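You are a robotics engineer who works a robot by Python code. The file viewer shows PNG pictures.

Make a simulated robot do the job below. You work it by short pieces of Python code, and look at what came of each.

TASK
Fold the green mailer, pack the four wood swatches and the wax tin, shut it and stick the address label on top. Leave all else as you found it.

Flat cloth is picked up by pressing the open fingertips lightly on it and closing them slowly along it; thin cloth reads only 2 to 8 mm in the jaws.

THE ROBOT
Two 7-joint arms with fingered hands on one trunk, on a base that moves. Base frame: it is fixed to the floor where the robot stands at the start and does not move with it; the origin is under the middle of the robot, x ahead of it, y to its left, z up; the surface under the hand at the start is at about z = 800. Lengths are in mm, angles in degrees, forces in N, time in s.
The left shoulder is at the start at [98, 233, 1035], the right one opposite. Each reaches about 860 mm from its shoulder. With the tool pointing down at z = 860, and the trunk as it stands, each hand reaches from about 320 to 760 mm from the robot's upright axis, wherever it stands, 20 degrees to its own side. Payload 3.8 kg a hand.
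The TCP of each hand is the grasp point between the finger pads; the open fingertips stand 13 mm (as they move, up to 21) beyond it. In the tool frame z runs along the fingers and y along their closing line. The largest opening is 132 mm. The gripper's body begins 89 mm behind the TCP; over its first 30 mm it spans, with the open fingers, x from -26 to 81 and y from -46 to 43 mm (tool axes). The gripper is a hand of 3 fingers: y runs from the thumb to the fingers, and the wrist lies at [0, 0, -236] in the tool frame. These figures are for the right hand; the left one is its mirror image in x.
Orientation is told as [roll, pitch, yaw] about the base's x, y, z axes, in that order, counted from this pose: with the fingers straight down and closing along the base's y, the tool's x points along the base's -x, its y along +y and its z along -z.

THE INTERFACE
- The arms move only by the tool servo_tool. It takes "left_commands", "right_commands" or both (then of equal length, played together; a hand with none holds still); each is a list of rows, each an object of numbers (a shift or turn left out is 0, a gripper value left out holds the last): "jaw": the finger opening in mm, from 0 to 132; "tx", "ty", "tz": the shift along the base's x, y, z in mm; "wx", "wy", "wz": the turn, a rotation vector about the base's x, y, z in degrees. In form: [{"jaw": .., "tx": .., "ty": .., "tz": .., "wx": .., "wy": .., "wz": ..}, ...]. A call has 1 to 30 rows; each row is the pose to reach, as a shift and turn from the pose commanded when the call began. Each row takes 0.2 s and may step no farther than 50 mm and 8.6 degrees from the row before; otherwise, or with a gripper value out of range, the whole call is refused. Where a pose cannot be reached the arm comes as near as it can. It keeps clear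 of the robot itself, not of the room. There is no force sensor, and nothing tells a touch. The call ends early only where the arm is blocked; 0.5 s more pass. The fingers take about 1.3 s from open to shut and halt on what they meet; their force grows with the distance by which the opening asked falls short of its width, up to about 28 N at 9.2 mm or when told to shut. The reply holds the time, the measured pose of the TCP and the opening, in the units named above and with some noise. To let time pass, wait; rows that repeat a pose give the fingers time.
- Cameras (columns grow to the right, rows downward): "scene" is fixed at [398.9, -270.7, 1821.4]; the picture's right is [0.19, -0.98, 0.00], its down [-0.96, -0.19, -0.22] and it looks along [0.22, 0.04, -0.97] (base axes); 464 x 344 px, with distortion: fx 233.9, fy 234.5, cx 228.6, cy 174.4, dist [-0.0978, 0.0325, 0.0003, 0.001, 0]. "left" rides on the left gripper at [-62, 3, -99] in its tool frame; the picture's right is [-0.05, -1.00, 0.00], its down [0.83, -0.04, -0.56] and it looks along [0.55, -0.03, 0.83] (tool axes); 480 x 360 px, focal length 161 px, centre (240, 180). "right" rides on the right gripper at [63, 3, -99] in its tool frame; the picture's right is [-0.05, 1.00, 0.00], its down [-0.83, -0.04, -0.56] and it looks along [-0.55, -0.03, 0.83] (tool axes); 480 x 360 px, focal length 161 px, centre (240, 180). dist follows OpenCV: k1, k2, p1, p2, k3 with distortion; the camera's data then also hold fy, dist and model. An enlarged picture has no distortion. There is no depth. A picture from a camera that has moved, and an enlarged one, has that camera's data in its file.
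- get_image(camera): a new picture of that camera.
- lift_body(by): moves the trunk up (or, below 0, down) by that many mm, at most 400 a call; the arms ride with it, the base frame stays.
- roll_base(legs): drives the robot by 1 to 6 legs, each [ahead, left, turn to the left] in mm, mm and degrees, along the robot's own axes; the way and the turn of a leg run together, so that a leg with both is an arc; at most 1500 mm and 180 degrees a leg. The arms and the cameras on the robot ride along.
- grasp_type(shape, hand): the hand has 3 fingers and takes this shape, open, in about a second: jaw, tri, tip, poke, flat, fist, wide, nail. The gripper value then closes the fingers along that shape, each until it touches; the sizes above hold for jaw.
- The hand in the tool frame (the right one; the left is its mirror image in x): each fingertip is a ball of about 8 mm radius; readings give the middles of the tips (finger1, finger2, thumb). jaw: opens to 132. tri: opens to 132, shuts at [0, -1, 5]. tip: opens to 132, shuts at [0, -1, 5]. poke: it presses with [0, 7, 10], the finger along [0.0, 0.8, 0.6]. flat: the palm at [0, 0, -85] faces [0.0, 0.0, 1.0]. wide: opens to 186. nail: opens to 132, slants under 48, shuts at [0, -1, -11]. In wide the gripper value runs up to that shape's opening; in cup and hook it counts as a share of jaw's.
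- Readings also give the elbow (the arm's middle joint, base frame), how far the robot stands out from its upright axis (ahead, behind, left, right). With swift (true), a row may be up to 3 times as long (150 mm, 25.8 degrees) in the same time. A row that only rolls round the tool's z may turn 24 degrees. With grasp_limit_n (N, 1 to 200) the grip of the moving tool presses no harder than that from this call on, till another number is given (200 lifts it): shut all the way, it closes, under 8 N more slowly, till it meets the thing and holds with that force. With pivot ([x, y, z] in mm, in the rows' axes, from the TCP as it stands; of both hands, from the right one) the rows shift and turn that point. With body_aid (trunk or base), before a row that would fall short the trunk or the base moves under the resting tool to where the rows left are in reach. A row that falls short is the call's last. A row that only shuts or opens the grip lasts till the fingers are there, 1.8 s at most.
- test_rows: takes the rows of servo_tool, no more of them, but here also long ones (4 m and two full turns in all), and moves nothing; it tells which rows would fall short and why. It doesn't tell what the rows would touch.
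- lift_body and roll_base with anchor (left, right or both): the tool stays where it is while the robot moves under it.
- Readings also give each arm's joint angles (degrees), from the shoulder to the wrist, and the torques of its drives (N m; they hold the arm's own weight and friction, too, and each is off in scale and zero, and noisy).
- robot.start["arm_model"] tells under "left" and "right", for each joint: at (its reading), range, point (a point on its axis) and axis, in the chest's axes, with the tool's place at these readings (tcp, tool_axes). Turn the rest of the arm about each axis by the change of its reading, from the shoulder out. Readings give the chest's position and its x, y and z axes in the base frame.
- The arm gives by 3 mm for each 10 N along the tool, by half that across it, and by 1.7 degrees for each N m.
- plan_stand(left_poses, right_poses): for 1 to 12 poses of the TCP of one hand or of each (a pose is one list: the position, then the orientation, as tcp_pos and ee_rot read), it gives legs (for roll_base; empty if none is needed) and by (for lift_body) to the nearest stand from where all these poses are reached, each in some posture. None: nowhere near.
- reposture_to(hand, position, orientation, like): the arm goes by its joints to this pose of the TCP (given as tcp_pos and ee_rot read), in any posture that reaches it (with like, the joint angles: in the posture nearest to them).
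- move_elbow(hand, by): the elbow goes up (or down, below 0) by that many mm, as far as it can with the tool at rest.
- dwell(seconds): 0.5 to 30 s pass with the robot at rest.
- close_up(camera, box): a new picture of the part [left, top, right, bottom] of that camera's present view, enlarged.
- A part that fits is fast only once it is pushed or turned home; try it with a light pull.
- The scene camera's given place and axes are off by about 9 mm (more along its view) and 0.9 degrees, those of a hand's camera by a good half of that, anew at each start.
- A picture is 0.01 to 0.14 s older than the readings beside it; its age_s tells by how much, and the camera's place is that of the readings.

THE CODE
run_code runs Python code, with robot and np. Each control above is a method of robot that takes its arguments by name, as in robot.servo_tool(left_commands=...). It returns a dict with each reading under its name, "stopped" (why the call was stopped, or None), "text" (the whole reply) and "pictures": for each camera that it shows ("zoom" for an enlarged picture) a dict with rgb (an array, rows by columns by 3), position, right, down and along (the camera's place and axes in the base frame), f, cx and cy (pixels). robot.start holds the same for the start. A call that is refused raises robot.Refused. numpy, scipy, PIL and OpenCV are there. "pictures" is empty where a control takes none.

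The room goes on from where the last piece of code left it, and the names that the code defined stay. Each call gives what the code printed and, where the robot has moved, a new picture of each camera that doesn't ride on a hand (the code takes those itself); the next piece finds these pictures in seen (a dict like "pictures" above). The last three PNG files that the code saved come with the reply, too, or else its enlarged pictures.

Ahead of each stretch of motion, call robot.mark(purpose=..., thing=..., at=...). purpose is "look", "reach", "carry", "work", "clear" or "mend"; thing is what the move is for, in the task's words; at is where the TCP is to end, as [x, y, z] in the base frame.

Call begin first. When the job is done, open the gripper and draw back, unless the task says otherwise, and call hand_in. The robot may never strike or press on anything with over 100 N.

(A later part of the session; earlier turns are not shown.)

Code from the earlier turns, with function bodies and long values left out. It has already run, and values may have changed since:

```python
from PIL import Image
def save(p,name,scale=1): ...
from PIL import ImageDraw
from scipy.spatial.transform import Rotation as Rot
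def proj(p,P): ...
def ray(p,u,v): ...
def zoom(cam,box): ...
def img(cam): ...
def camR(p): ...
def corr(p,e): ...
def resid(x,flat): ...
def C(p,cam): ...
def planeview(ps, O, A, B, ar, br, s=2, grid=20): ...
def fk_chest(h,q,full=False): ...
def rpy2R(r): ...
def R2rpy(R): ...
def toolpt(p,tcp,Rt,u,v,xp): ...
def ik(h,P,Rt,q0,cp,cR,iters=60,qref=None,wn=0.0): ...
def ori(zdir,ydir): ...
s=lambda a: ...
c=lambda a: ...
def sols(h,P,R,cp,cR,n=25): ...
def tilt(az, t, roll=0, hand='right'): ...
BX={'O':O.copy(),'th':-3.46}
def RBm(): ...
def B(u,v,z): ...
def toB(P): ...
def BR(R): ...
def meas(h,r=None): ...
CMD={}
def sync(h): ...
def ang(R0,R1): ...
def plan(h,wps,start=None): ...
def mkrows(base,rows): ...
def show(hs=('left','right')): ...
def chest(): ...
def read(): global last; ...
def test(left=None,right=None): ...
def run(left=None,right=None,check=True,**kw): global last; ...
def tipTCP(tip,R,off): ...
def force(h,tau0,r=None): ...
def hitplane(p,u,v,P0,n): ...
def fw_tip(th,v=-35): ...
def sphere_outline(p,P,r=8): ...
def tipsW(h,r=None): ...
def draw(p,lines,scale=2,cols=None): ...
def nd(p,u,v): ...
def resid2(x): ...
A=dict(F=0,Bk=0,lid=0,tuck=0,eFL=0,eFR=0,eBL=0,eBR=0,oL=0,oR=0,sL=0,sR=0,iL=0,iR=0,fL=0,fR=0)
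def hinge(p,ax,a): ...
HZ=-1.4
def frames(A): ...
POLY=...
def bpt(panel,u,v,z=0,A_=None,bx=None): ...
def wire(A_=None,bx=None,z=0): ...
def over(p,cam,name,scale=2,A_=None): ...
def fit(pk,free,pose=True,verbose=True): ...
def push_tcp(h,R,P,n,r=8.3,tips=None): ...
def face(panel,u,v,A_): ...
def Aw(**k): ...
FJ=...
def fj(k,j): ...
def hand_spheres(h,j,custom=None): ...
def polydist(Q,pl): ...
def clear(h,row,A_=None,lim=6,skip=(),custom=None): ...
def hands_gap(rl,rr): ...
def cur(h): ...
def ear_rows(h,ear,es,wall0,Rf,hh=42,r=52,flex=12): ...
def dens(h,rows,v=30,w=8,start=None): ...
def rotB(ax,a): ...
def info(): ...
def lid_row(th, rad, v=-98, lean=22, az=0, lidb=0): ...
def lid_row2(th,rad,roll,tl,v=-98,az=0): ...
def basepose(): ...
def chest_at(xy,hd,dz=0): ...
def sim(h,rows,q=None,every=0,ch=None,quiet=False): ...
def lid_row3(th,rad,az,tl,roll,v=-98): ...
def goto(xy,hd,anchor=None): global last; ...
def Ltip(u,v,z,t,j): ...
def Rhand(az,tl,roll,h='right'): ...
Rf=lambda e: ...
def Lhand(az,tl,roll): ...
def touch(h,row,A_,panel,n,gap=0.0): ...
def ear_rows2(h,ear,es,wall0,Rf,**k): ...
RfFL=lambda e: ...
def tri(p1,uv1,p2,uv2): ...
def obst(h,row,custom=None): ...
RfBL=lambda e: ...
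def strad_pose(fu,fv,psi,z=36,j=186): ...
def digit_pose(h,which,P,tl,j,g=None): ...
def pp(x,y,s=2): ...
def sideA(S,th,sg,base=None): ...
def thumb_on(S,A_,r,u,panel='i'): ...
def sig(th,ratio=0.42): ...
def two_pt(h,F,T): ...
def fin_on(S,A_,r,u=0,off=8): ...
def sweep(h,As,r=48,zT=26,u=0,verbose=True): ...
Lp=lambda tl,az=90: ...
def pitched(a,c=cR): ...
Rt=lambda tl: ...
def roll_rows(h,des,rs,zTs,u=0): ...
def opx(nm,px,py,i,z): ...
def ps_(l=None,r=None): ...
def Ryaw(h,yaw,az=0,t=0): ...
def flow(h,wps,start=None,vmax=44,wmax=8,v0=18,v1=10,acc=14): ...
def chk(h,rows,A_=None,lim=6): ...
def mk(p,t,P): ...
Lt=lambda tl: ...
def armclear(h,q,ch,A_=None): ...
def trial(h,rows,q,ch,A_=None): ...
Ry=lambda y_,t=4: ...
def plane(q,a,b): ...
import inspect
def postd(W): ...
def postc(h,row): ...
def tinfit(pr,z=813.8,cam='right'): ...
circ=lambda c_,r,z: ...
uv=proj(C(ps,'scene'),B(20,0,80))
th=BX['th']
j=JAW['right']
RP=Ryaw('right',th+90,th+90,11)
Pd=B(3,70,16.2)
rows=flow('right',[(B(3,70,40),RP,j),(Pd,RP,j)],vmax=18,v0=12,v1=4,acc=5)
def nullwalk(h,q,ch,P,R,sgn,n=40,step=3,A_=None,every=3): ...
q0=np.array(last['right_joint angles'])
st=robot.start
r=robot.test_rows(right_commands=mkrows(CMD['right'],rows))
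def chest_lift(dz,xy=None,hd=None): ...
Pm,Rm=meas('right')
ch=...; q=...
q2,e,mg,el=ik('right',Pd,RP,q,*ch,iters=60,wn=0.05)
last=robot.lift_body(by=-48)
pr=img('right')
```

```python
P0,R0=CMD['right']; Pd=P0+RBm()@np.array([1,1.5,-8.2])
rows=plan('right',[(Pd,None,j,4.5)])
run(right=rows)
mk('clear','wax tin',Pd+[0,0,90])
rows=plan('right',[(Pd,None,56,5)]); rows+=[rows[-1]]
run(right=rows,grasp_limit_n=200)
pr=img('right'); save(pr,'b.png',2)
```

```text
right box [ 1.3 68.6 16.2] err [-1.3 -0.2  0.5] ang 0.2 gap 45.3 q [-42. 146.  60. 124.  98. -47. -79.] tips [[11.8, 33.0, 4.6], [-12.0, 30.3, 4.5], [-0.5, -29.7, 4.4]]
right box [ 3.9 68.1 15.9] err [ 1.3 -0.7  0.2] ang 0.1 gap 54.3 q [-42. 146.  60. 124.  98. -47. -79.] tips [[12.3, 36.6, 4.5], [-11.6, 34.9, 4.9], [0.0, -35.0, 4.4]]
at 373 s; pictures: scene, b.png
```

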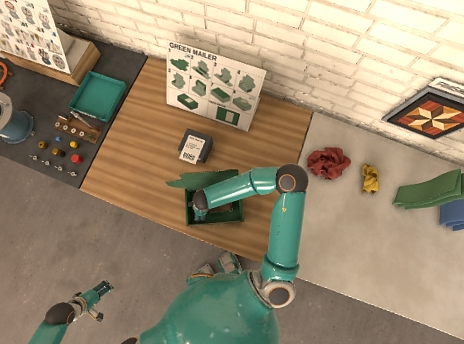

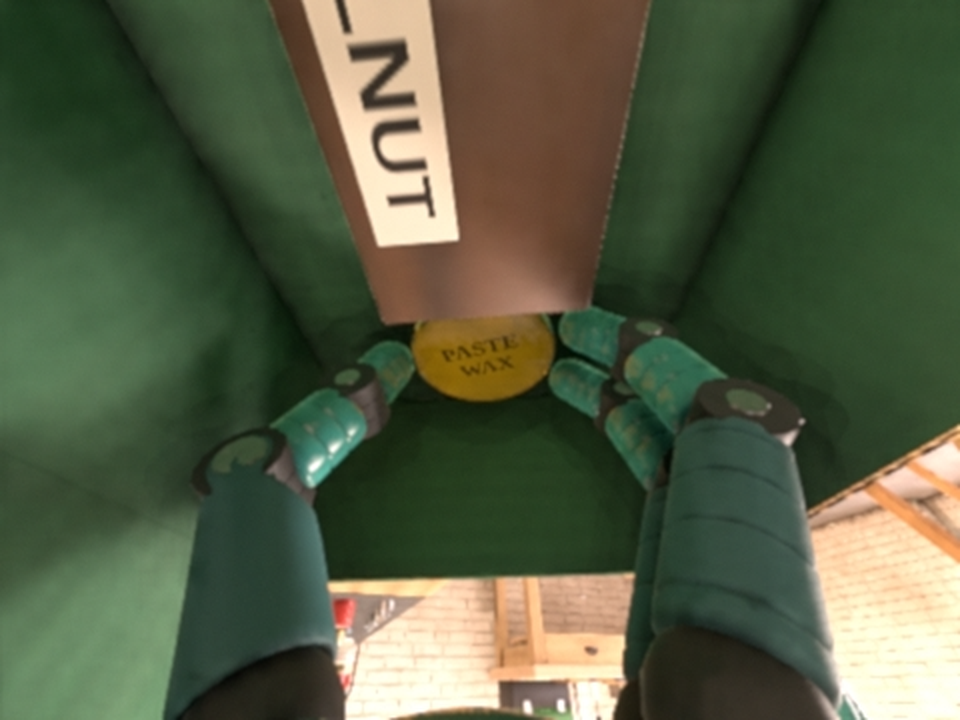

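```python
print(A,HZ,BX); print({k:np.round(np.array(POLY[k]),1).tolist() for k in ('lid','tuck','fL')}); print(FJ)
ps=img('scene'); z=zoom('scene',[160,36,272,120]); save(z,'c.png',2)
```

```text
{'F': np.float64(92.13082744280668), 'Bk': np.float64(84.54837870962449), 'lid': 0.5, 'tuck': 0, 'eFL': 89, 'eFR': 89, 'eBL': 89, 'eBR': 89, 'oL': 90, 'oR': 90, 'sL': 90, 'sR': 90, 'iL': 90, 'iR': 90, 'fL': 0, 'fR': 2} -1.4 {'O': array([ 454.30674196, -201.04055538,  803.1       ]), 'th': np.float64(16.599580891448113)}
{'lid': [[146.5, -104.5], [290.5, -104.5], [290.5, 104.5], [146.5, 104.5]], 'tuck': [[290.5, -99.5], [338.0, -99.5], [351.0, -94.0], [357.5, -81.0], [357.5, 81.0], [351.0, 94.0], [338.0, 99.5], [290.5, 99.5]], 'fL': [[150.0, 104.5], [152.0, 117.0], [160.0, 133.0], [173.0, 146.0], [190.0, 158.0], [211.0, 168.0], [262.0, 168.0], [284.0, 104.5]]}
{'f': {0: [(35, -42.5), (18.5, -13.5), (1, 2.6)], 5: [(38, -42.5), (25, -13.5), (10, 5)], 60: [(54, -49), (50, -15), (37.5, 5)], 132: [(60, -50), (71, -19), (74, 5)], 186: [(66, -58), (90, -33), (102, -13)]}, 't': {0: [(-36, -41), (-13, -17), (-1, 1.5)], 5: [(-39, -41), (-19, -16), (-11, 4)], 60: [(-58.7, -47), (-45, -16), (-39, 3.3)], 132: [(-58, -48), (-69, -17), (-75, 4)], 186: [(-65, -58), (-90, -33), (-102, -13)]}}
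at 373 s; pictures: c.png
```

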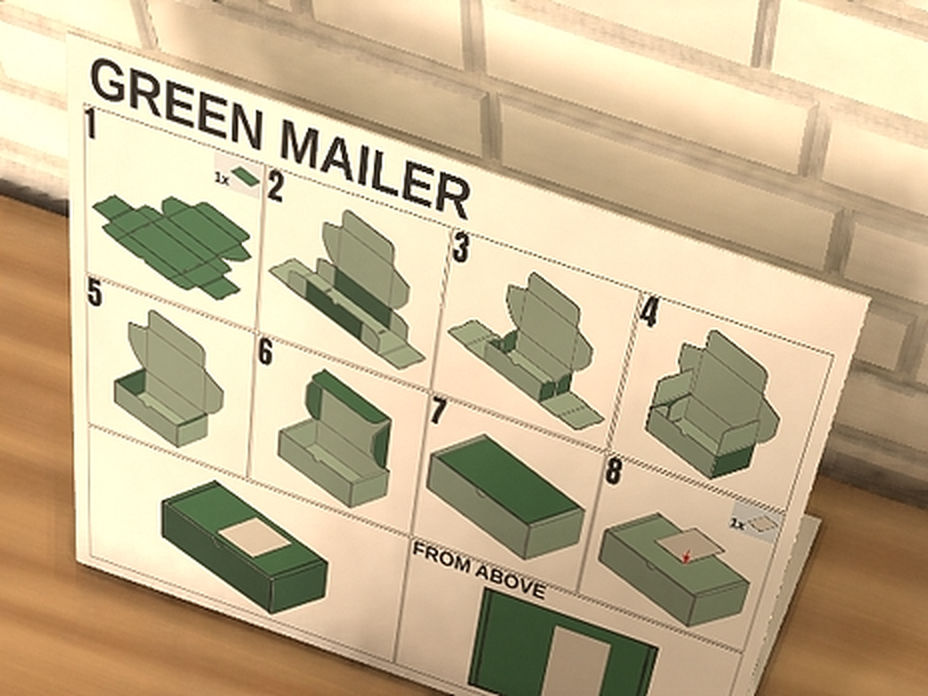

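```python
def pin(panel,a,b,dz,A_,j,back=0,side=0):
    T=frames(A_)[panel][:3,:3]; z=RBm()@T@np.array([dz[0],dz[1],0.]); z/=np.linalg.norm(z); y=-RBm()@T[:,2]
    R=np.stack([np.cross(y,z),y,z],1); return (bpt(panel,a,b,HZ,A_)-(4.5+back)*z+side*y,R,j)
PSI=32; FD=41; FR=103
def pfl(h,A_,j,back=0,side=0):
    g=1 if h=='left' else -1
    return pin('fL' if g>0 else 'fR',146.5+FR,g*(104.5+FD),(-c(PSI),-g*s(PSI)),A_,j,back,side)
CHI=15
def ptk(A_,j,back=0,side=0): return pin('tuck',290.5+40,-83,(-s(CHI),c(CHI)),A_,j,back,side)
def lidA(al): return 180-al-A['Bk']   # lid crease angle for an opening angle al
seqT=[Aw(tuck=t) for t in np.linspace(0,118,16)]
seqF=[Aw(tuck=60,fL=t,fR=t) for t in np.linspace(0,96,13)]+[Aw(tuck=60,fL=96,fR=96,lid=l) for l in np.linspace(0.5,lidA(40),9)[1:]]
def best_ik(h,P,R,ch,seeds):
    out=[]
    for sd in seeds:
        q,e,m,el=ik(h,P,R,sd,*ch,iters=120,wn=0.05)
        out.append((e>1,-m,q))
    out.sort(key=lambda o:o[:2]); return out[0][2]
SEEDS=[np.array(x,float) for x in ([40,60,0,80,60,-60,-40],[60,60,-40,80,0,-60,0],[40,70,0,80,90,-80,0],[20,100,45,118,115,-100,-46],[60,60,-20,70,30,-80,60])]
def evalseq(h,rows,As,ch,q=None,verbose=False):
    q=best_ik(h,rows[0][0],rows[0][1],ch,SEEDS) if q is None else q; q0=q.copy(); we=0; wm=99; wc=999
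    for (P,R,j),A_ in zip(rows,As):
        q,e,m,el=ik(h,P,R,q,*ch,iters=25,wn=0.05); we=max(we,e); wm=min(wm,m); wc=min(wc,armclear(h,q,ch,A_)[0])
        if verbose: print(q.round(0),round(e,1),toB(el).round(0))
    return round(we,1),round(wm),wc,q0.round(0),q.round(0)
for ub in (-500,-540,-580):
  for dz in (-50,0,48):
    xy=B(ub,0,0)[:2]; ch=chest_lift(dz,xy,th)
    print(ub,dz,'T',evalseq('right',[ptk(a_,0) for a_ in seqT],seqT,ch)); print('      F',evalseq('right',[pfl('right',a_,0) for a_ in seqF],seqF,ch))
print('tuck clear',[clear('right',ptk(a_,3),a_,10,skip=('tuck',)) for a_ in seqT[::3]])
print('flap clear',[clear('right',pfl('right',a_,3),a_,14,skip=('fR',)) for a_ in seqF[::4]])
```

```text
-500 -50 T (np.float64(0.0), 30, 123, array([ 90.,  48.,  -8.,  77., 116., -85.,  49.]), array([ 60.,  30.,  12., 106., 103., -67., -64.]))
      F (np.float64(74.6), 0, 87, array([113.,  64., -51.,  74., 116., -95.,  44.]), array([ 41.,   8., -37., 144., -48., -86., 123.]))
-500 0 T (np.float64(0.0), 30, 123, array([ 81.,  44.,  -8.,  74., 115., -85.,  43.]), array([ 52.,  26.,  10., 100., 104., -69., -74.]))
      F (np.float64(42.2), 0, 111, array([102.,  60., -49.,  73., 112., -92.,  41.]), array([ 29.,  10., -38., 141., -49., -74., 131.]))
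-500 48 T (np.float64(0.0), 30, 123, array([ 74.,  40., -10.,  70., 113., -85.,  36.]), array([ 46.,  22.,   9.,  93., 105., -71., -84.]))
      F (np.float64(9.1), 0, 115, array([ 92.,  55., -47.,  70., 108., -90.,  37.]), array([ 16.,   6., -35., 133., -51., -60., 135.]))
-540 -50 T (np.float64(0.0), 27, 123, array([ 96.,  45., -10.,  63., 115., -88.,  42.]), array([ 65.,  29.,  11.,  96., 103., -69., -69.]))
      F (np.float64(29.3), 0, 112, array([117.,  57., -53.,  59., 113., -98.,  37.]), array([ 50.,  15., -35., 142., -40., -89., 130.]))
-540 0 T (np.float64(0.0), 27, 123, array([ 88.,  41., -10.,  59., 113., -88.,  36.]), array([ 58.,  25.,  10.,  90., 104., -71., -78.]))
      F (np.float64(8.3), 0, 115, array([106.,  53., -50.,  57., 109., -96.,  33.]), array([ 33.,   9., -32., 136., -43., -72., 130.]))
-540 48 T (np.float64(0.0), 26, 123, array([ 82.,  37., -11.,  53., 111., -89.,  28.]), array([ 53.,  22.,   9.,  82., 105., -73., -88.]))
      F (np.float64(0.0), 1, 119, array([ 97.,  47., -47.,  53., 104., -94.,  29.]), array([ 22.,   6., -30., 128., -47., -59., 135.]))
-580 -50 T (np.float64(0.0), 22, 123, array([105.,  42., -12.,  44., 112., -93.,  33.]), array([ 71.,  29.,  11.,  86., 103., -71., -74.]))
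      F (np.float64(1.6), 0, 116, array([ 122.,   47.,  -51.,   36.,  106., -104.,   26.]), array([ 52.,  14., -29., 136., -36., -84., 129.]))
-580 0 T (np.float64(0.0), 22, 123, array([ 98.,  37., -11.,  38., 109., -93.,  25.]), array([ 65.,  25.,  11.,  79., 104., -73., -84.]))
      F (np.float64(0.0), 1, 119, array([ 112.,   42.,  -46.,   32.,  100., -101.,   21.]), array([ 38.,  10., -28., 129., -39., -70., 132.]))
-580 48 T (np.float64(0.0), 20, 123, array([ 96.,  32.,  -9.,  23., 104., -95.,  14.]), array([ 60.,  21.,  11.,  70., 104., -75., -93.]))
      F (np.float64(0.0), 6, 121, array([ 106.,   33.,  -37.,   19.,   88., -100.,   12.]), array([ 28.,   6., -26., 122., -43., -58., 135.]))
tuck clear [{}, {}, {}, {}, {}, {}]
flap clear [{}, {}, {}, {'tuck': ('th_1', 9.6)}, {'tuck': ('th_1', 9.6)}, {'tuck': ('th_1', 9.6), 'oR': ('f2_3', 12.0), 'sR': ('f2_3', 11.9), 'iR': ('f2_3', 11.9)}]
at 373 s; pictures: none, as the robot has not moved
```

```python
PSI=28; FD=42; FR=102
seqF=[Aw(tuck=60,fL=t,fR=t) for t in np.linspace(0,96,13)]+[Aw(tuck=60,fL=96,fR=96,lid=l) for l in np.linspace(0.5,lidA(49),8)[1:]]
def span(A_,a=30,b=40,v=0,pen=0):
    F=bpt('lid',290.5-a,v,-2.8-8+pen,A_); T=bpt('tuck',290.5+b,v,-2.8-8+pen,A_)
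    return span2(F,T)
def span2(F,T):
    d=np.linalg.norm(F-T); js=np.linspace(0,132,133); sp=[np.linalg.norm(fj('f',j)[2]-fj('t',j)[2]) for j in js]; j=float(np.interp(d,sp,js))
    a_=fj('f',j)[2]-fj('t',j)[2]; e=toB(F)-toB(T); tl=np.degrees(np.arctan2(e[2],e[0])+np.arctan2(a_[1],a_[0]))
    R=Ryaw('right',BX['th']-90,BX['th'],tl); t=fj('f',j)[2]; return (F-R@np.array([0,t[0],t[1]]),R,j)
seqC=[Aw(fL=90,fR=90,tuck=t,lid=lidA(al)) for al,t in ((50,60),(45,75),(40,90),(34,105),(28,113),(22,110))]
for ub in (-520,-545,-570):
  for dz in (0,48):
    xy=B(ub,0,0)[:2]; ch=chest_lift(dz,xy,th)
    print(ub,dz,'T',evalseq('right',[ptk(a_,0) for a_ in seqT],seqT,ch)[:3],'F',evalseq('right',[pfl('right',a_,0) for a_ in seqF],seqF,ch),'C',evalseq('right',[span(a_) for a_ in seqC],seqC,ch))
print('flap clear',[clear('right',pfl('right',a_,3),a_,14,skip=('fR',)) for a_ in seqF[::4]+seqF[-1:]])
xy=B(-555,0,0)[:2]; ch=chest_lift(48,xy,th); evalseq('right',[pfl('right',a_,0) for a_ in seqF],seqF,ch,verbose=True)
```

```text
-520 0 T (np.float64(0.0), 29, 123) F (np.float64(22.6), 0, 111, array([107.,  56., -54.,  65., 110., -95.,  38.]), array([  51.,   18.,  -35.,  141.,  -27., -104.,  134.])) C (np.float64(0.0), 14, 159, array([ 129.,   36.,  -80.,   69.,  118., -102.,   63.]), array([129.,  41., -91., 127.,  57., -90., 119.]))
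-520 48 T (np.float64(0.0), 28, 123) F (np.float64(3.1), 0, 114, array([ 97.,  51., -51.,  62., 106., -93.,  34.]), array([ 33.,  10., -32., 135., -32., -86., 129.])) C (np.float64(0.0), 17, 168, array([119.,  32., -80.,  67., 114., -98.,  61.]), array([118.,  37., -95., 124.,  50., -88., 119.]))
-545 0 T (np.float64(0.0), 26, 123) F (np.float64(6.7), 0, 113, array([109.,  51., -54.,  54., 108., -97.,  33.]), array([ 51.,  16., -31., 137., -25., -99., 132.])) C (np.float64(0.0), 12, 159, array([ 129.,   32.,  -80.,   59.,  117., -104.,   57.]), array([127.,  42., -91., 123.,  56., -88., 114.]))
-545 48 T (np.float64(0.0), 26, 123) F (np.float64(0.0), 1, 117, array([100.,  46., -50.,  50., 103., -95.,  28.]), array([ 37.,  12., -30., 131., -29., -85., 131.])) C (np.float64(0.0), 15, 168, array([ 119.,   29.,  -80.,   57.,  112., -101.,   55.]), array([117.,  38., -94., 120.,  49., -86., 115.]))
-570 0 T (np.float64(0.0), 23, 123) F (np.float64(0.8), 0, 116, array([ 112.,   45.,  -52.,   39.,  103., -100.,   25.]), array([ 54.,  18., -29., 133., -22., -97., 134.])) C (np.float64(0.0), 9, 157, array([ 129.,   28.,  -80.,   48.,  114., -106.,   51.]), array([126.,  42., -90., 119.,  55., -86., 109.]))
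-570 48 T (np.float64(0.0), 22, 123) F (np.float64(0.0), 2, 118, array([104.,  38., -46.,  32.,  95., -99.,  20.]), array([ 40.,  13., -29., 127., -26., -84., 133.])) C (np.float64(0.0), 12, 166, array([ 119.,   24.,  -78.,   45.,  109., -104.,   48.]), array([115.,  39., -93., 116.,  48., -83., 110.]))
flap clear [{}, {}, {}, {'tuck': ('th_1', 6.2)}, {'tuck': ('th_1', 6.2)}, {'tuck': ('th_1', 6.2)}]
[102.  44. -52.  44. 102. -96.  25.] 0.0 [-177. -331.  330.]
[ 99.  49. -53.  56. 103. -90.  38.] 0.0 [-188. -361.  326.]
[ 98.  53. -54.  65. 103. -85.  50.] 0.0 [-198. -382.  327.]
[ 97.  56. -55.  72. 101. -81.  62.] 0.0 [-206. -397.  330.]
[ 97.  58. -57.  79.  99. -78.  74.] 0.0 [-212. -407.  334.]
[ 98.  60. -59.  84.  95. -76.  87.] 0.0 [-216. -413.  341.]
[100.  61. -61.  89.  92. -74.  99.] 0.0 [-218. -415.  347.]
[101.  61. -64.  92.  88. -74. 111.] 0.0 [-217. -413.  354.]
[103.  60. -66.  95.  84. -75. 123.] 0.0 [-213. -407.  361.]
[105.  59. -68.  96.  81. -77. 134.] 0.0 [-208. -397.  366.]
[107.  56. -69.  96.  78. -80. 145.] 0.0 [-201. -384.  370.]
[108.  54. -70.  95.  76. -84. 154.] 0.0 [-194. -369.  372.]
[109.  50. -70.  93.  75. -88. 163.] 0.0 [-187. -351.  372.]
[105.  52. -67. 103.  66. -89. 169.] 0.0 [-191. -366.  354.]
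[ 94.  50. -57. 111.  52. -97. 171.] 0.0 [-194. -371.  302.]
[  83.   44.  -47.  118.   37. -104.  167.] 0.0 [-204. -365.  237.]
[  72.   38.  -40.  123.   20. -108.  160.] 0.0 [-226. -351.  173.]
[  61.   29.  -35.  127.    1. -106.  149.] 0.0 [-264. -327.  107.]
[ 49.  20. -31. 129. -16. -98. 138.] 0.0 [-321. -296.   51.]
[ 38.  12. -29. 129. -28. -85. 132.] 0.0 [-381. -271.   15.]
at 373 s; pictures: none, as the robot has not moved
```

```python
P0,R0=CMD['right']; b0=toB(P0)
rows=flow('right',[(B(b0[0],b0[1],45),R0,56),(B(0,62,82),R0,46),(B(-12,48,112),R0,36)],vmax=26,v0=10,v1=18,acc=8)
chk('right',rows,lim=5); print(trial('right',rows,np.array(last['right_joint angles']),chest()))
mk('clear','wax tin',rows[-1][0]+[0,0,48])
if run(right=rows):
    last=robot.lift_body(by=48); info(); sync('left'); sync('right'); show()
ps=img('scene'); zb=zoom('scene',[uv[0]-58,uv[1]-43,uv[0]+58,uv[1]+43]); over(zb,'scene','a.png',2)
pr=img('right'); over(pr,'right','b.png',2)
```

```text
(array([-29.84098629, 137.00093295,  66.12166503, 127.90138793,
       111.76858064, -59.75450425, -83.74441126]), np.float64(0.0), 1, (41, 'fore', 'tuck', array([ 538., -423., 1207.]), 0))
right box [-10.1  47.7 112.5] err [ 1.9 -0.3  0.5] ang 0.1 gap 36.1 q [-30. 137.  66. 128. 112. -60. -84.] tips [[11.7, 28.4, 5.4], [-12.2, 25.8, 4.9], [0.2, -25.6, 4.8]]
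['time: 376.3', 'trunk travel left (down, up): [-427.0, 54.0]', 'robot x, y, heading: [45.6, -304.2, 42.6]', 'stands out: [446.0, 280.0, 600.0, 497.0]', 'chest position: [61.1, -289.3, 1130.7]', 'chest axes: [[0.6956, 0.6348, -0.3363], [-0.6741, 0.7387, 0.0001], [0.2484, 0.2266, 0.9418]]']
left box [-306.9  453.   138.1] err [0. 0. 0.] ang 0.0 gap 39.5 q [ 43. 123. -26. 141. 110. -66. -25.] tips [[-12.1, 28.6, 4.9], [12.4, 28.4, 4.8], [-0.2, -29.0, 3.9]]
right box [-10.6  47.4 157.9] err [0. 0. 0.] ang 0.0 gap 36.3 q [-26. 144.  51. 125. 119. -50. -91.] tips [[12.6, 26.6, 4.8], [-12.2, 25.8, 4.9], [0.2, -26.8, 4.4]]
at 376 s; pictures: scene, a.png, b.png
```

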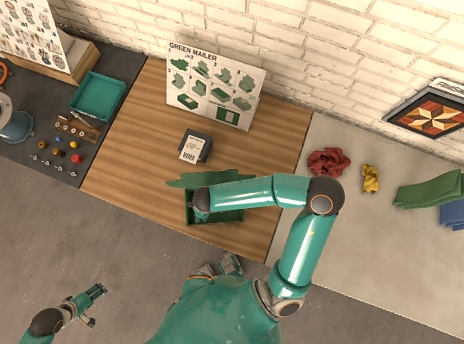

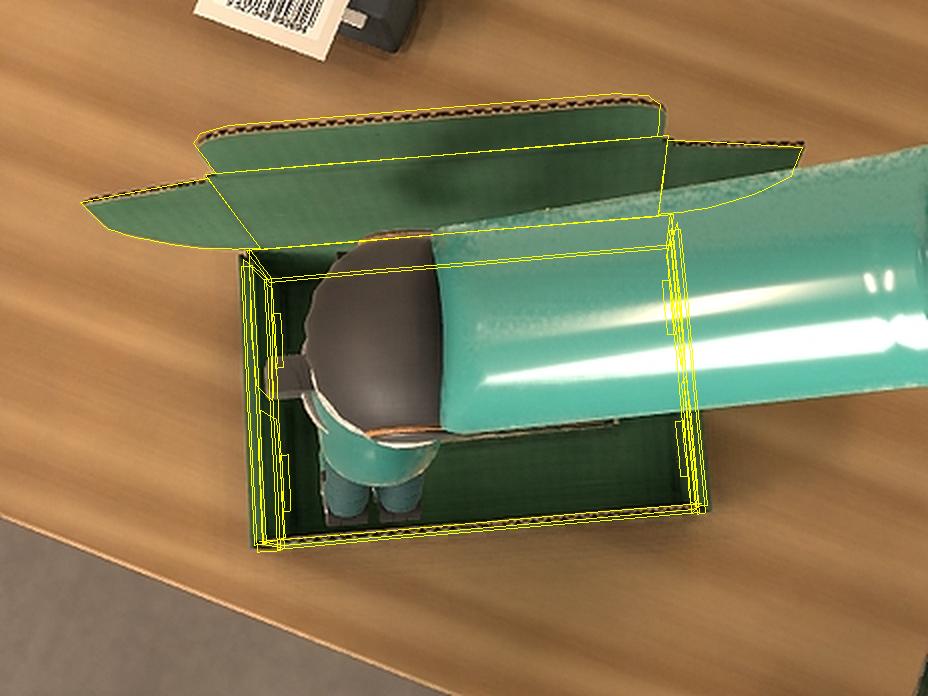

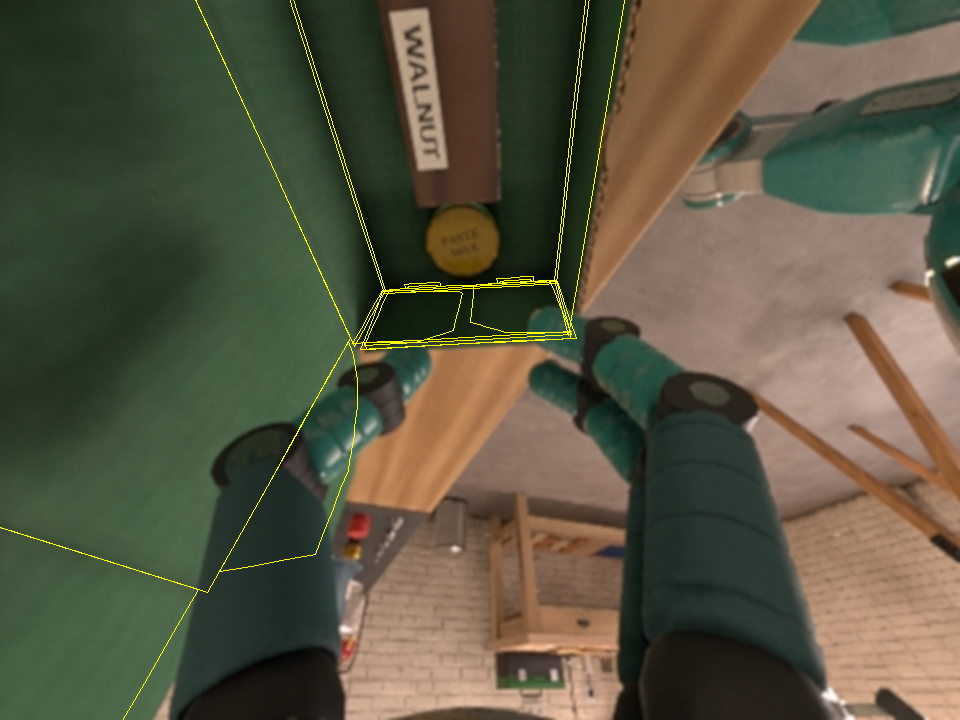

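```python
xy=B(-560,0,0)[:2]; b,h0=basepose(); Rz=Rot.from_euler('z',th-h0,degrees=True).as_matrix()
Pn=np.array([*xy,0])+Rz@(CMD['right'][0]-b); print(xy,toB(Pn).round(0))
mk('reach','mailer lid',Pn); goto(xy,th); show(); print(toB(basepose()[0]))
ps=img('scene'); zb=zoom('scene',[uv[0]-58,uv[1]-43,uv[0]+58,uv[1]+43]); over(zb,'scene','a.png',2)
pr=img('right'); over(pr,'right','b.png',2)
```

```text
[ -82.35506999 -361.02211555] [-178. -153.  158.]
['time: 378.3', 'trunk travel left (down, up): [-427.0, 54.0]', 'robot x, y, heading: [-86.8, -360.4, 16.5]', 'stands out: [445.0, 280.0, 599.0, 498.0]', 'chest position: [-63.4, -354.9, 1130.0]', 'chest axes: [[0.9034, 0.267, -0.3356], [-0.2834, 0.959, 0.0001], [0.3219, 0.095, 0.942]]']
left box [-268.1  340.2  139. ] err [0. 0. 0.] ang 0.0 gap 39.5 q [ 43. 123. -26. 141. 110. -66. -25.] tips [[-12.1, 28.6, 4.9], [12.4, 28.4, 4.8], [-0.2, -29.0, 3.9]]
right box [-178.7 -153.5  159. ] err [0. 0. 0.] ang 0.0 gap 36.3 q [-26. 144.  51. 125. 119. -50. -91.] tips [[12.6, 26.6, 4.8], [-12.2, 25.8, 4.9], [0.2, -26.8, 4.4]]
[-564.08195924    1.86602231 -803.1       ]
at 378 s; pictures: scene, a.png, b.png
```

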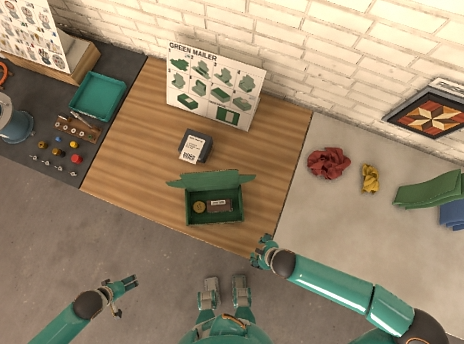

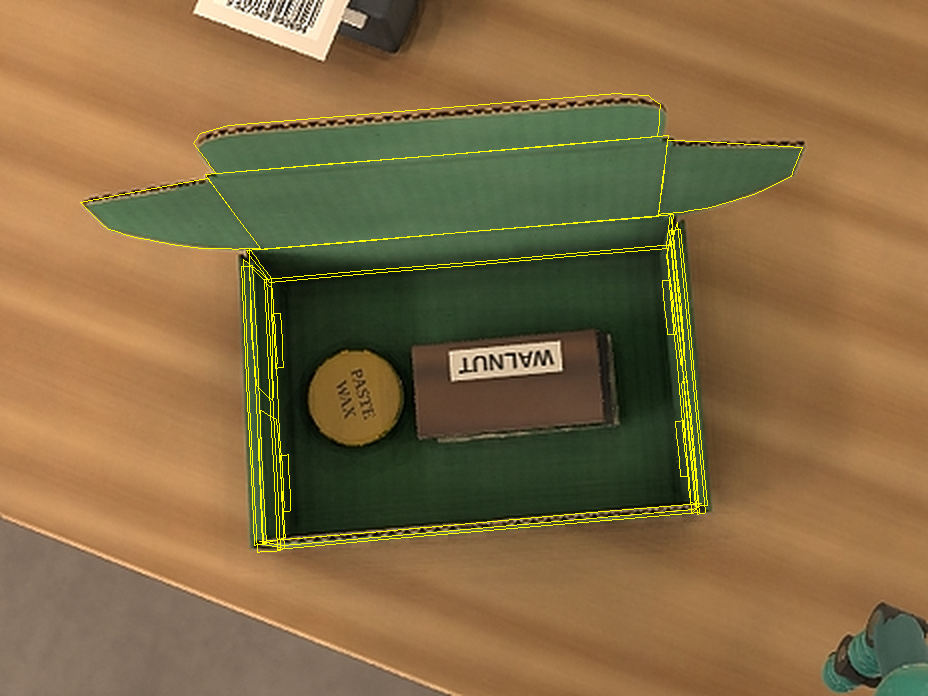

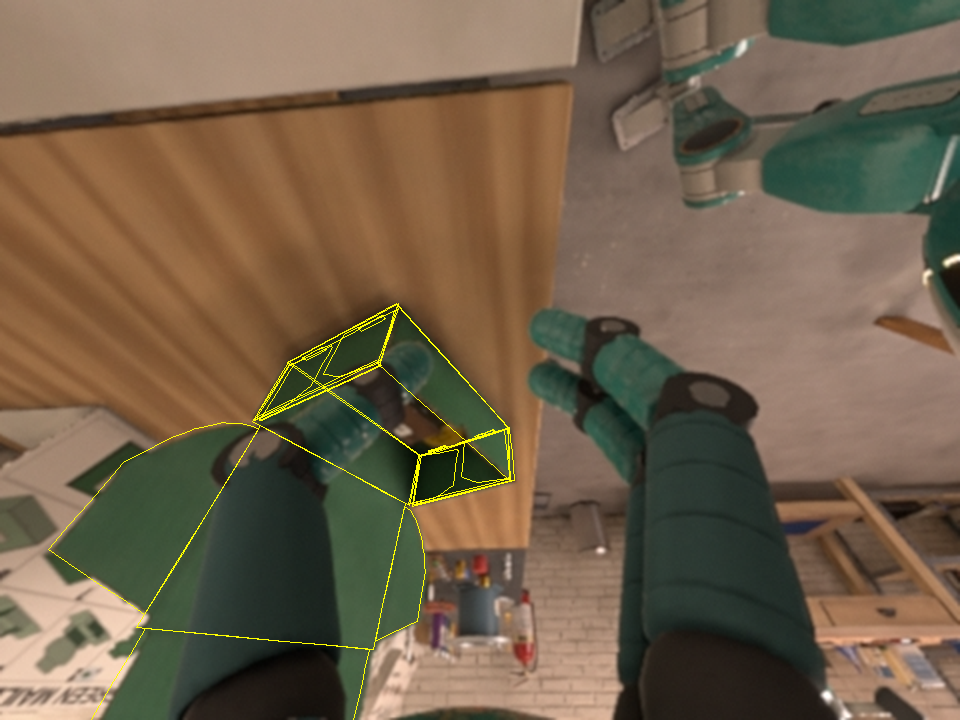

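```python
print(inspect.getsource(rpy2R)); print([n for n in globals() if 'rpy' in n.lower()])
ch=chest(); qr=np.array(last['right_joint angles']); ql=np.array(last['left_joint angles'])
preT=ptk(A,40,back=55); qT=best_ik('right',preT[0],preT[1],ch,SEEDS); print(toB(preT[0]).round(0),qT.round(0))
def fkW(h,q,ch):
    p,R=fk_chest(h,q)[:2]; return ch[0]+ch[1]@p,ch[1]@R
for a_ in np.linspace(0,1,11):
    q=qr+(qT-qr)*a_; P,R=fkW('right',q,ch); print(toB(P).round(0),clear('right',(P,R,36),lim=40),armclear('right',q,ch)[0])
# by rows?
rows=flow('right',[(B(-90,-215,215),Rot.from_rotvec(0.5*Rot.from_matrix(preT[1]@CMD['right'][1].T).as_rotvec()).as_matrix()@CMD['right'][1],38),preT])
print(ang(CMD['right'][1],preT[1])); sim('right',rows,every=3); print(test(None,rows))
preL=pfl('left',A,40,back=55); print(toB(preL[0]).round(0),ang(CMD['left'][1],preL[1]))
rl=flow('left',[preL]); sim('left',rl,every=3); print(test(rl,None))
```

```text
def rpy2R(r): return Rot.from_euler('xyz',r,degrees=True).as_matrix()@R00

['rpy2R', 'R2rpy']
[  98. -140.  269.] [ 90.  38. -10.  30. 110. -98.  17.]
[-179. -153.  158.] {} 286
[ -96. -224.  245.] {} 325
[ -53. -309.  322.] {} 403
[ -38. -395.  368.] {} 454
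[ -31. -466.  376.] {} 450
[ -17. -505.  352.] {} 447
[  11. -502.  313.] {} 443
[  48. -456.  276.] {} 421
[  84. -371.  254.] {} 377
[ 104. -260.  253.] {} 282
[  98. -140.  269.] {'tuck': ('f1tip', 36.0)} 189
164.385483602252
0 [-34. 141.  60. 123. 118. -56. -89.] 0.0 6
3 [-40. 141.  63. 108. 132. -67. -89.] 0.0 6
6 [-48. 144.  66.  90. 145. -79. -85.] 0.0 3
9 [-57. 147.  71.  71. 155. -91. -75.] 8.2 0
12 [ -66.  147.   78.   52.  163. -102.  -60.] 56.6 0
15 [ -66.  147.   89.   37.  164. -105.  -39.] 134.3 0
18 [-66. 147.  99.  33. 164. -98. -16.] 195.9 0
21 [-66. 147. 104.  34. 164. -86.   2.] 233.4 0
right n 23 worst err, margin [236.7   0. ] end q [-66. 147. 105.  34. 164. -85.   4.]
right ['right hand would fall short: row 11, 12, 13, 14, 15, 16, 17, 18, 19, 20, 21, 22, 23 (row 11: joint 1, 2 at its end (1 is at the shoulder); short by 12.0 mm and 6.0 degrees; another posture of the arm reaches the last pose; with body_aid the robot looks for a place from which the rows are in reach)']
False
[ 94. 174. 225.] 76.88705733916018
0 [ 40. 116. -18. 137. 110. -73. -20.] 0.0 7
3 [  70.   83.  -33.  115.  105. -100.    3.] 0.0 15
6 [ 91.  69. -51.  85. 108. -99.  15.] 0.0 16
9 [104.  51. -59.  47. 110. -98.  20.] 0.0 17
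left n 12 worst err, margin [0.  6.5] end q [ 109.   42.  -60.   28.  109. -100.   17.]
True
at 378 s; pictures: scene
```

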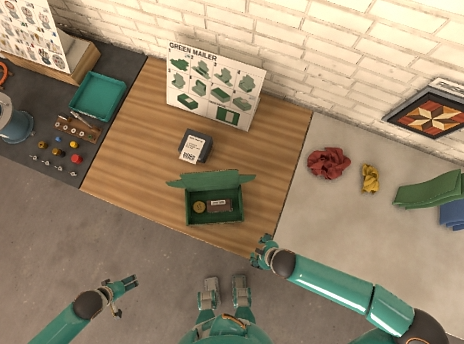

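```python
Rm=lambda a_: Rot.from_rotvec(a_*Rot.from_matrix(preT[1]@CMD['right'][1].T).as_rotvec()).as_matrix()@CMD['right'][1]
for Pb,a_ in (((-40,-330,290),1),((0,-300,280),1),((-70,-330,270),0.7),((-90,-340,240),0.5),((-20,-280,270),1),((30,-260,275),1)):
    P1=B(*Pb); R1=Rm(a_); q1,e,m,el=ik('right',P1,R1,qr+(qT-qr)*0.7,*ch,iters=150,wn=0.02)
    W=np.array([fkW('right',qr+(q1-qr)*t,ch)[0] for t in np.linspace(0,1,21)]); d=(P1-W[0])/np.linalg.norm(P1-W[0])
    dev=np.linalg.norm(np.cross(W-W[0],d),axis=1).max(); L=np.linalg.norm(np.diff(W,axis=0),axis=1).sum()
    print(Pb,a_,q1.round(0),round(e,1),'dev',round(dev),'len',round(L+np.linalg.norm(preT[0]-P1)),'minz',round(W[:,2].min()))
```

```text
(-40, -330, 290) 1 [  62.   65.   -3.   60.  134. -105.   25.] 0.0 dev 89 len 709 minz 961
(0, -300, 280) 1 [  70.   60.   -8.   53.  129. -105.   22.] 0.0 dev 152 len 753 minz 961
(-70, -330, 270) 0.7 [  94.   74.  -66.   49.  152. -115.  -38.] 10.1 dev 102 len 726 minz 961
(-90, -340, 240) 0.5 [  98.   77.  -70.   60.  139. -115.  -68.] 0.0 dev 79 len 733 minz 961
(-20, -280, 270) 1 [ 62.  60.  -4.  65. 130. -99.  26.] 0.0 dev 135 len 683 minz 961
(30, -260, 275) 1 [  75.   54.  -10.   49.  125. -103.   22.] 0.0 dev 212 len 779 minz 961
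at 378 s; pictures: none, as the robot has not moved
```

```python
P1=B(-20,-280,270); R1=preT[1]; q1=ik('right',P1,R1,qr+(qT-qr)*0.7,*ch,iters=150,wn=0.02)[0]
mk('reach','mailer lid (tuck and flaps)',preT[0])
try:
    last=robot.reposture_to(hand='right',position=[float(x) for x in P1],orientation=[float(x) for x in R2rpy(R1)],like=[float(x) for x in q1]); info(); sync('right'); show(['right'])
    rr=flow('right',[(B(55,-205,272),R1,40),preT],v0=20); rl=flow('left',[(B(-60,265,215),Rot.from_rotvec(0.6*Rot.from_matrix(preL[1]@CMD['left'][1].T).as_rotvec()).as_matrix()@CMD['left'][1],40),(B(60,205,236),preL[1],40),preL])
    chk('right',rr,lim=12); chk('left',rl,lim=12); print(len(rr),len(rl),test(rl,rr))
except robot.Refused as e: print('refused',e)
```

```text
['time: 382.2', 'trunk travel left (down, up): [-427.0, 54.0]', 'robot x, y, heading: [-87.1, -360.5, 16.4]', 'stands out: [607.0, 280.0, 600.0, 577.0]', 'chest position: [-62.9, -354.5, 1132.5]', 'chest axes: [[0.9042, 0.2669, -0.3334], [-0.283, 0.9591, 0.0], [0.3198, 0.0944, 0.9428]]']
right box [ -20.4 -280.   269.8] err [0. 0. 0.] ang 0.0 gap 36.3 q [ 67.  72. -31.  65. 151. -90.  15.] tips [[12.6, 26.6, 4.8], [-12.2, 25.8, 4.9], [0.2, -26.8, 4.4]]
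7 13 True
at 382 s; pictures: scene
```

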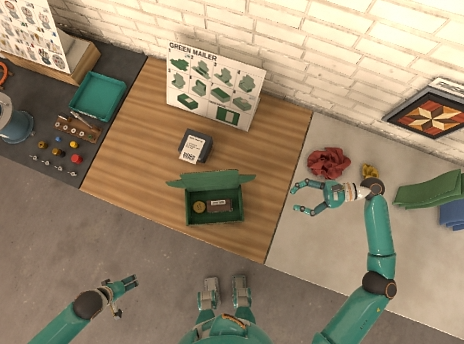

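```python
rr=flow('right',[(B(55,-205,272),R1,40),preT],v0=12,vmax=17,v1=8)
print(len(rr),len(rl)); run(left=rl,right=rr)
pl=img('left'); pr=img('right'); over(pl,'left','a.png',2); over(pr,'right','b.png',2)
```

```text
12 13
left box [ 97.3 173.2 225.1] err [ 3.1 -1.3  0.4] ang 0.4 gap 39.5 q [ 108.   39.  -49.   24.   98. -103.   15.] tips [[-12.1, 28.6, 4.9], [12.4, 28.4, 4.8], [-0.2, -29.0, 3.9]]
right box [  97.8 -140.2  269.8] err [-0.3  0.2  0.4] ang 0.1 gap 39.8 q [ 92.  44. -34.  32. 133. -92.  14.] tips [[12.0, 26.6, 4.8], [-11.7, 27.9, 5.0], [-0.3, -29.1, 4.7]]
at 385 s; pictures: scene, a.png, b.png
```

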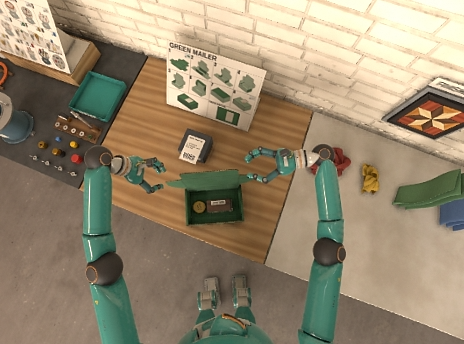

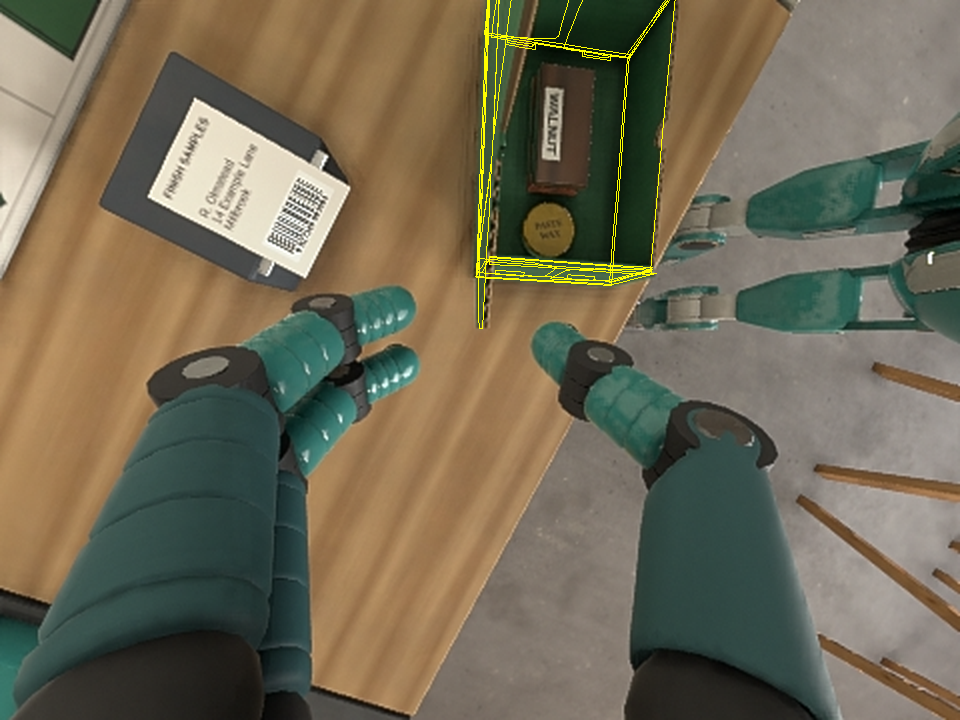

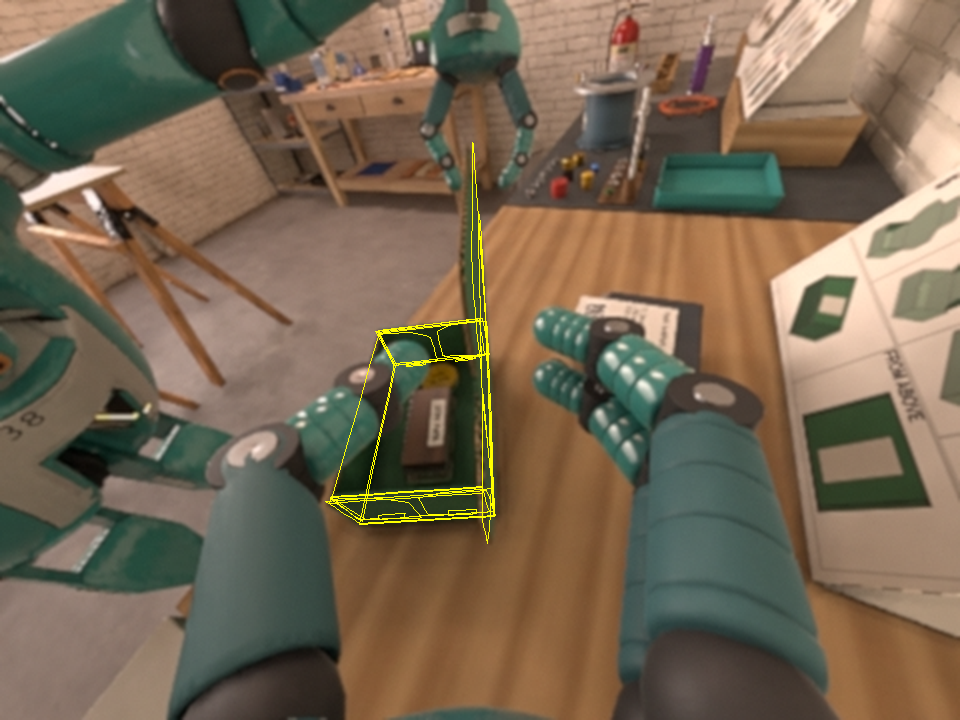

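```python
zl=zoom('left',[140,0,380,180]); zr=zoom('right',[130,60,370,240+40]); 
ql_=C(zl,'left'); qr_=C(zr,'right')
def marks(p,cam,name,items,scale=2):
    q=C(p,cam); im=Image.fromarray(p['rgb']).resize((int(p['rgb'].shape[1]*scale),int(p['rgb'].shape[0]*scale)),Image.LANCZOS); d=ImageDraw.Draw(im)
    for pn,a_,b_ in items:
        x,y=(proj(q,bpt(pn,a_,b_,HZ))+.5)*scale-.5; d.ellipse([x-3,y-3,x+3,y+3],outline=(255,255,0)); d.text((x-70,y-5),'%s %d %d'%(pn,a_,b_),fill=(255,255,0))
    im.save(name)
marks(zl,'left','a.png',[('fL',262,168),('fL',284,104.5),('lid',290.5,102),('tuck',338,99.5),('fL',273,136)])
marks(zr,'right','b.png',[('fR',262,-168),('fR',284,-104.5),('tuck',338,-99.5),('tuck',357.5,-81),('tuck',310,-99.5)])
```

```text
at 385 s; pictures: a.png, b.png
```

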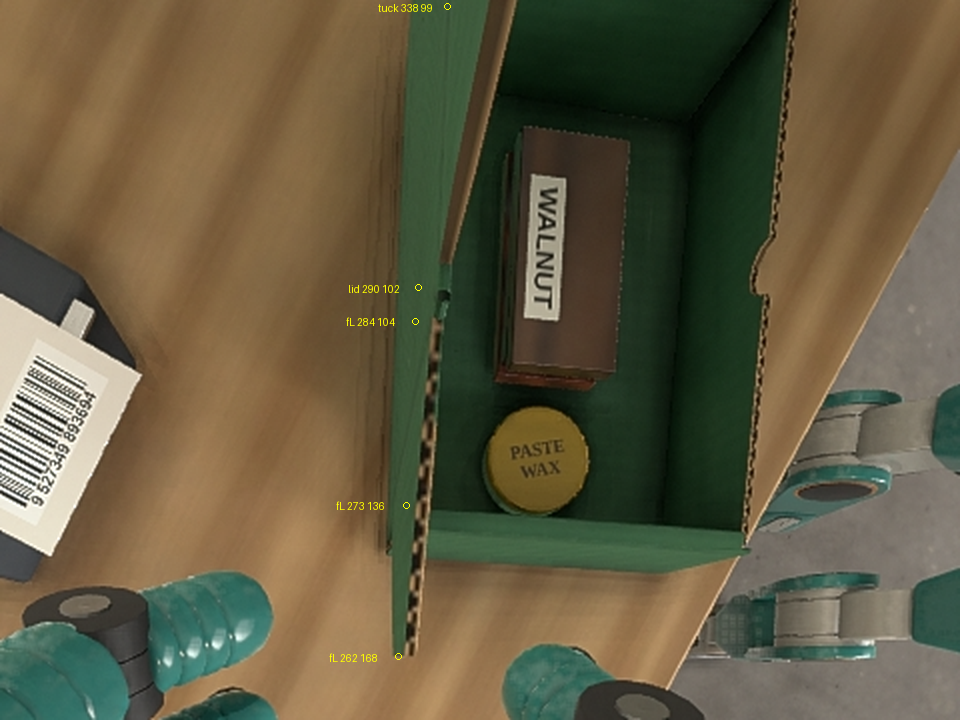

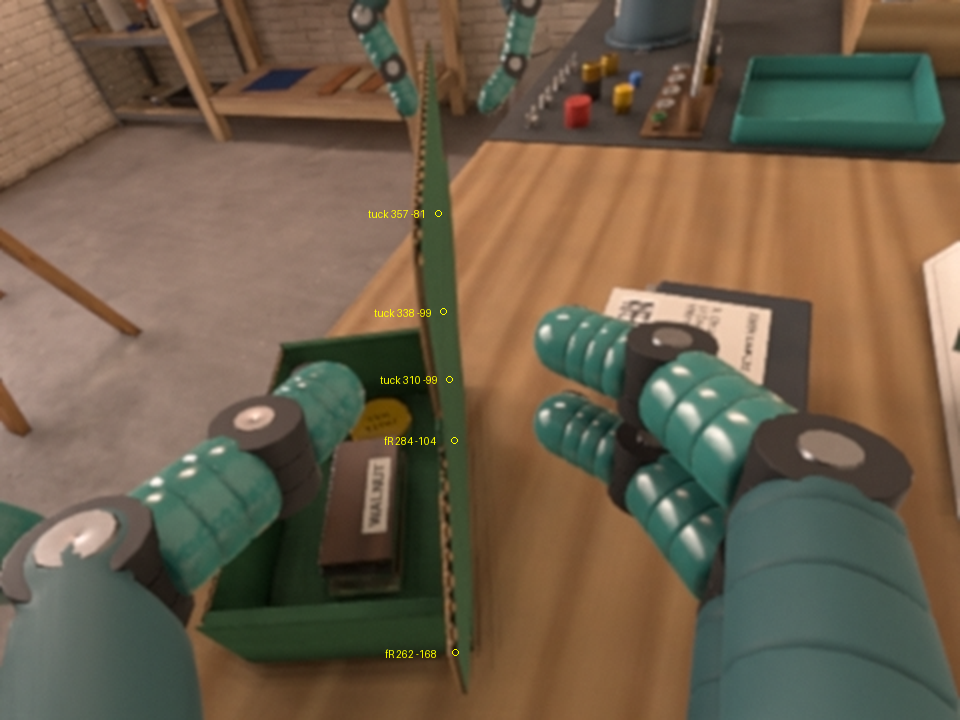

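```python
pk=[(zl,'left','fL',262,168,411,655,2),(zl,'left','fL',284,104.5,437,321,2),(zl,'left','lid',290.5,102,445,288,2),(zl,'left','tuck',338,99.5,506,8,2),
(zr,'right','tuck',357.5,-81,417,214,2),(zr,'right','tuck',338,-99.5,423,312,2),(zr,'right','fR',284,-104.5,442,441,2),(zr,'right','fR',262,-168,453,653,2)]
fit(pk,['lid','tuck','fL','fR'],pose=False)
for p_,cam,pn,a_,b_,x_,y_,sc in pk:
    q=C(p_,cam); d=ray(q,*pp(x_,y_)); Pm=bpt(pn,a_,b_,HZ); t=(Pm-q['position'])@d; print(pn,a_,b_,((q['position']+t*d-Pm)@RBm()).round(1))
def seq(h,fn,As,j,v=20,w=8,start=None): return dens(h,[fn(a_,j) for a_ in As],v=v,w=w,start=start)
fl=lambda a_,j: pfl('left',a_,j); fr=lambda a_,j: pfl('right',a_,j)
rT=plan('right',[ptk(A,30)+(25,)])+[ptk(Aw(tuck=t),0) for t in np.linspace(0,118,16)]
print('tuck',test(None,rT))
sF=[Aw(tuck=60,fL=t,fR=t) for t in np.linspace(0,95,13)]+[Aw(tuck=60,fL=95,fR=95,lid=l) for l in np.linspace(A['lid'],lidA(49),8)[1:]]
print('left',test([pfl('left',a_,0) for a_ in sF],None)); print('right',test(None,[pfl('right',A,40,back=55)]+[pfl('right',a_,0) for a_ in sF]))
```

```text
shift [0. 0. 0.] {'lid': np.float64(2.3), 'tuck': np.float64(-0.4), 'fL': np.float64(-0.8), 'fR': np.float64(-0.7)} res [0.5 0.4 0.3 0.5 0.5 0.3 0.1 0. ]
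fL 262 168 [-0.  -0.5  0. ]
fL 284 104.5 [ 0.3 -0.3  0.1]
lid 290.5 102 [-0.2 -0.2  0.2]
tuck 338 99.5 [-0.4 -0.2  0.3]
tuck 357.5 -81 [0.3 0.2 0.2]
tuck 338 -99.5 [-0.1  0.2  0.2]
fR 284 -104.5 [-0.  -0.1 -0. ]
fR 262 -168 [-0. -0. -0.]
tuck True
left True
right True
at 385 s; pictures: scene
```

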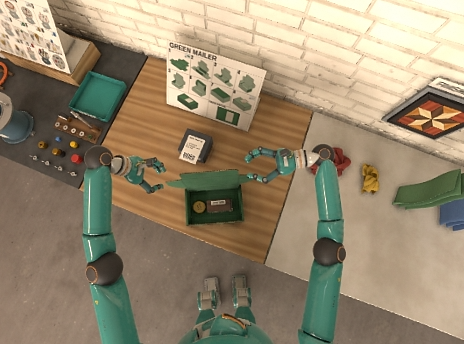

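```python
rl=plan('left',[pfl('left',A,34,back=22)+(18,),pfl('left',A,22)+(12,)]); rl+=plan('left',[(None,None,8,5),(None,None,0,5),(None,None,0,5)],start=rl[-1])
rr=plan('right',[ptk(A,34,back=22)+(18,),ptk(A,22)+(12,)]); rr+=plan('right',[(None,None,8,5),(None,None,0,5),(None,None,0,5)],start=rr[-1])
chk('left',rl[:4],lim=4); chk('right',rr[:4],lim=4)
mk('reach','mailer lid (tuck and left flap)',rr[-1][0]); run(left=rl,right=rr)
pl=img('left'); pr=img('right'); over(pl,'left','a.png',2); over(pr,'right','b.png',2)
tauL=np.array(last['left_joint torques']); tauR=np.array(last['right_joint torques'])
```

```text
left box [ 87.4 148.2 176.5] err [ 0.1 -0.5 -0.1] ang 0.3 gap 0.3 q [ 99.  43. -50.  44. 100. -95.  24.] tips [[-11.9, 5.6, 4.7], [12.2, 5.3, 3.8], [-0.5, -8.4, 3.4]]
right box [ 91.6 -88.1 255.8] err [ 0.4 -0.8  0.2] ang 0.2 gap 3.1 q [ 88.  43. -36.  44. 133. -82.  17.] tips [[12.2, 6.1, 3.6], [-11.9, 5.7, 3.7], [-0.2, -8.0, 2.7]]
at 388 s; pictures: scene, a.png, b.png
```

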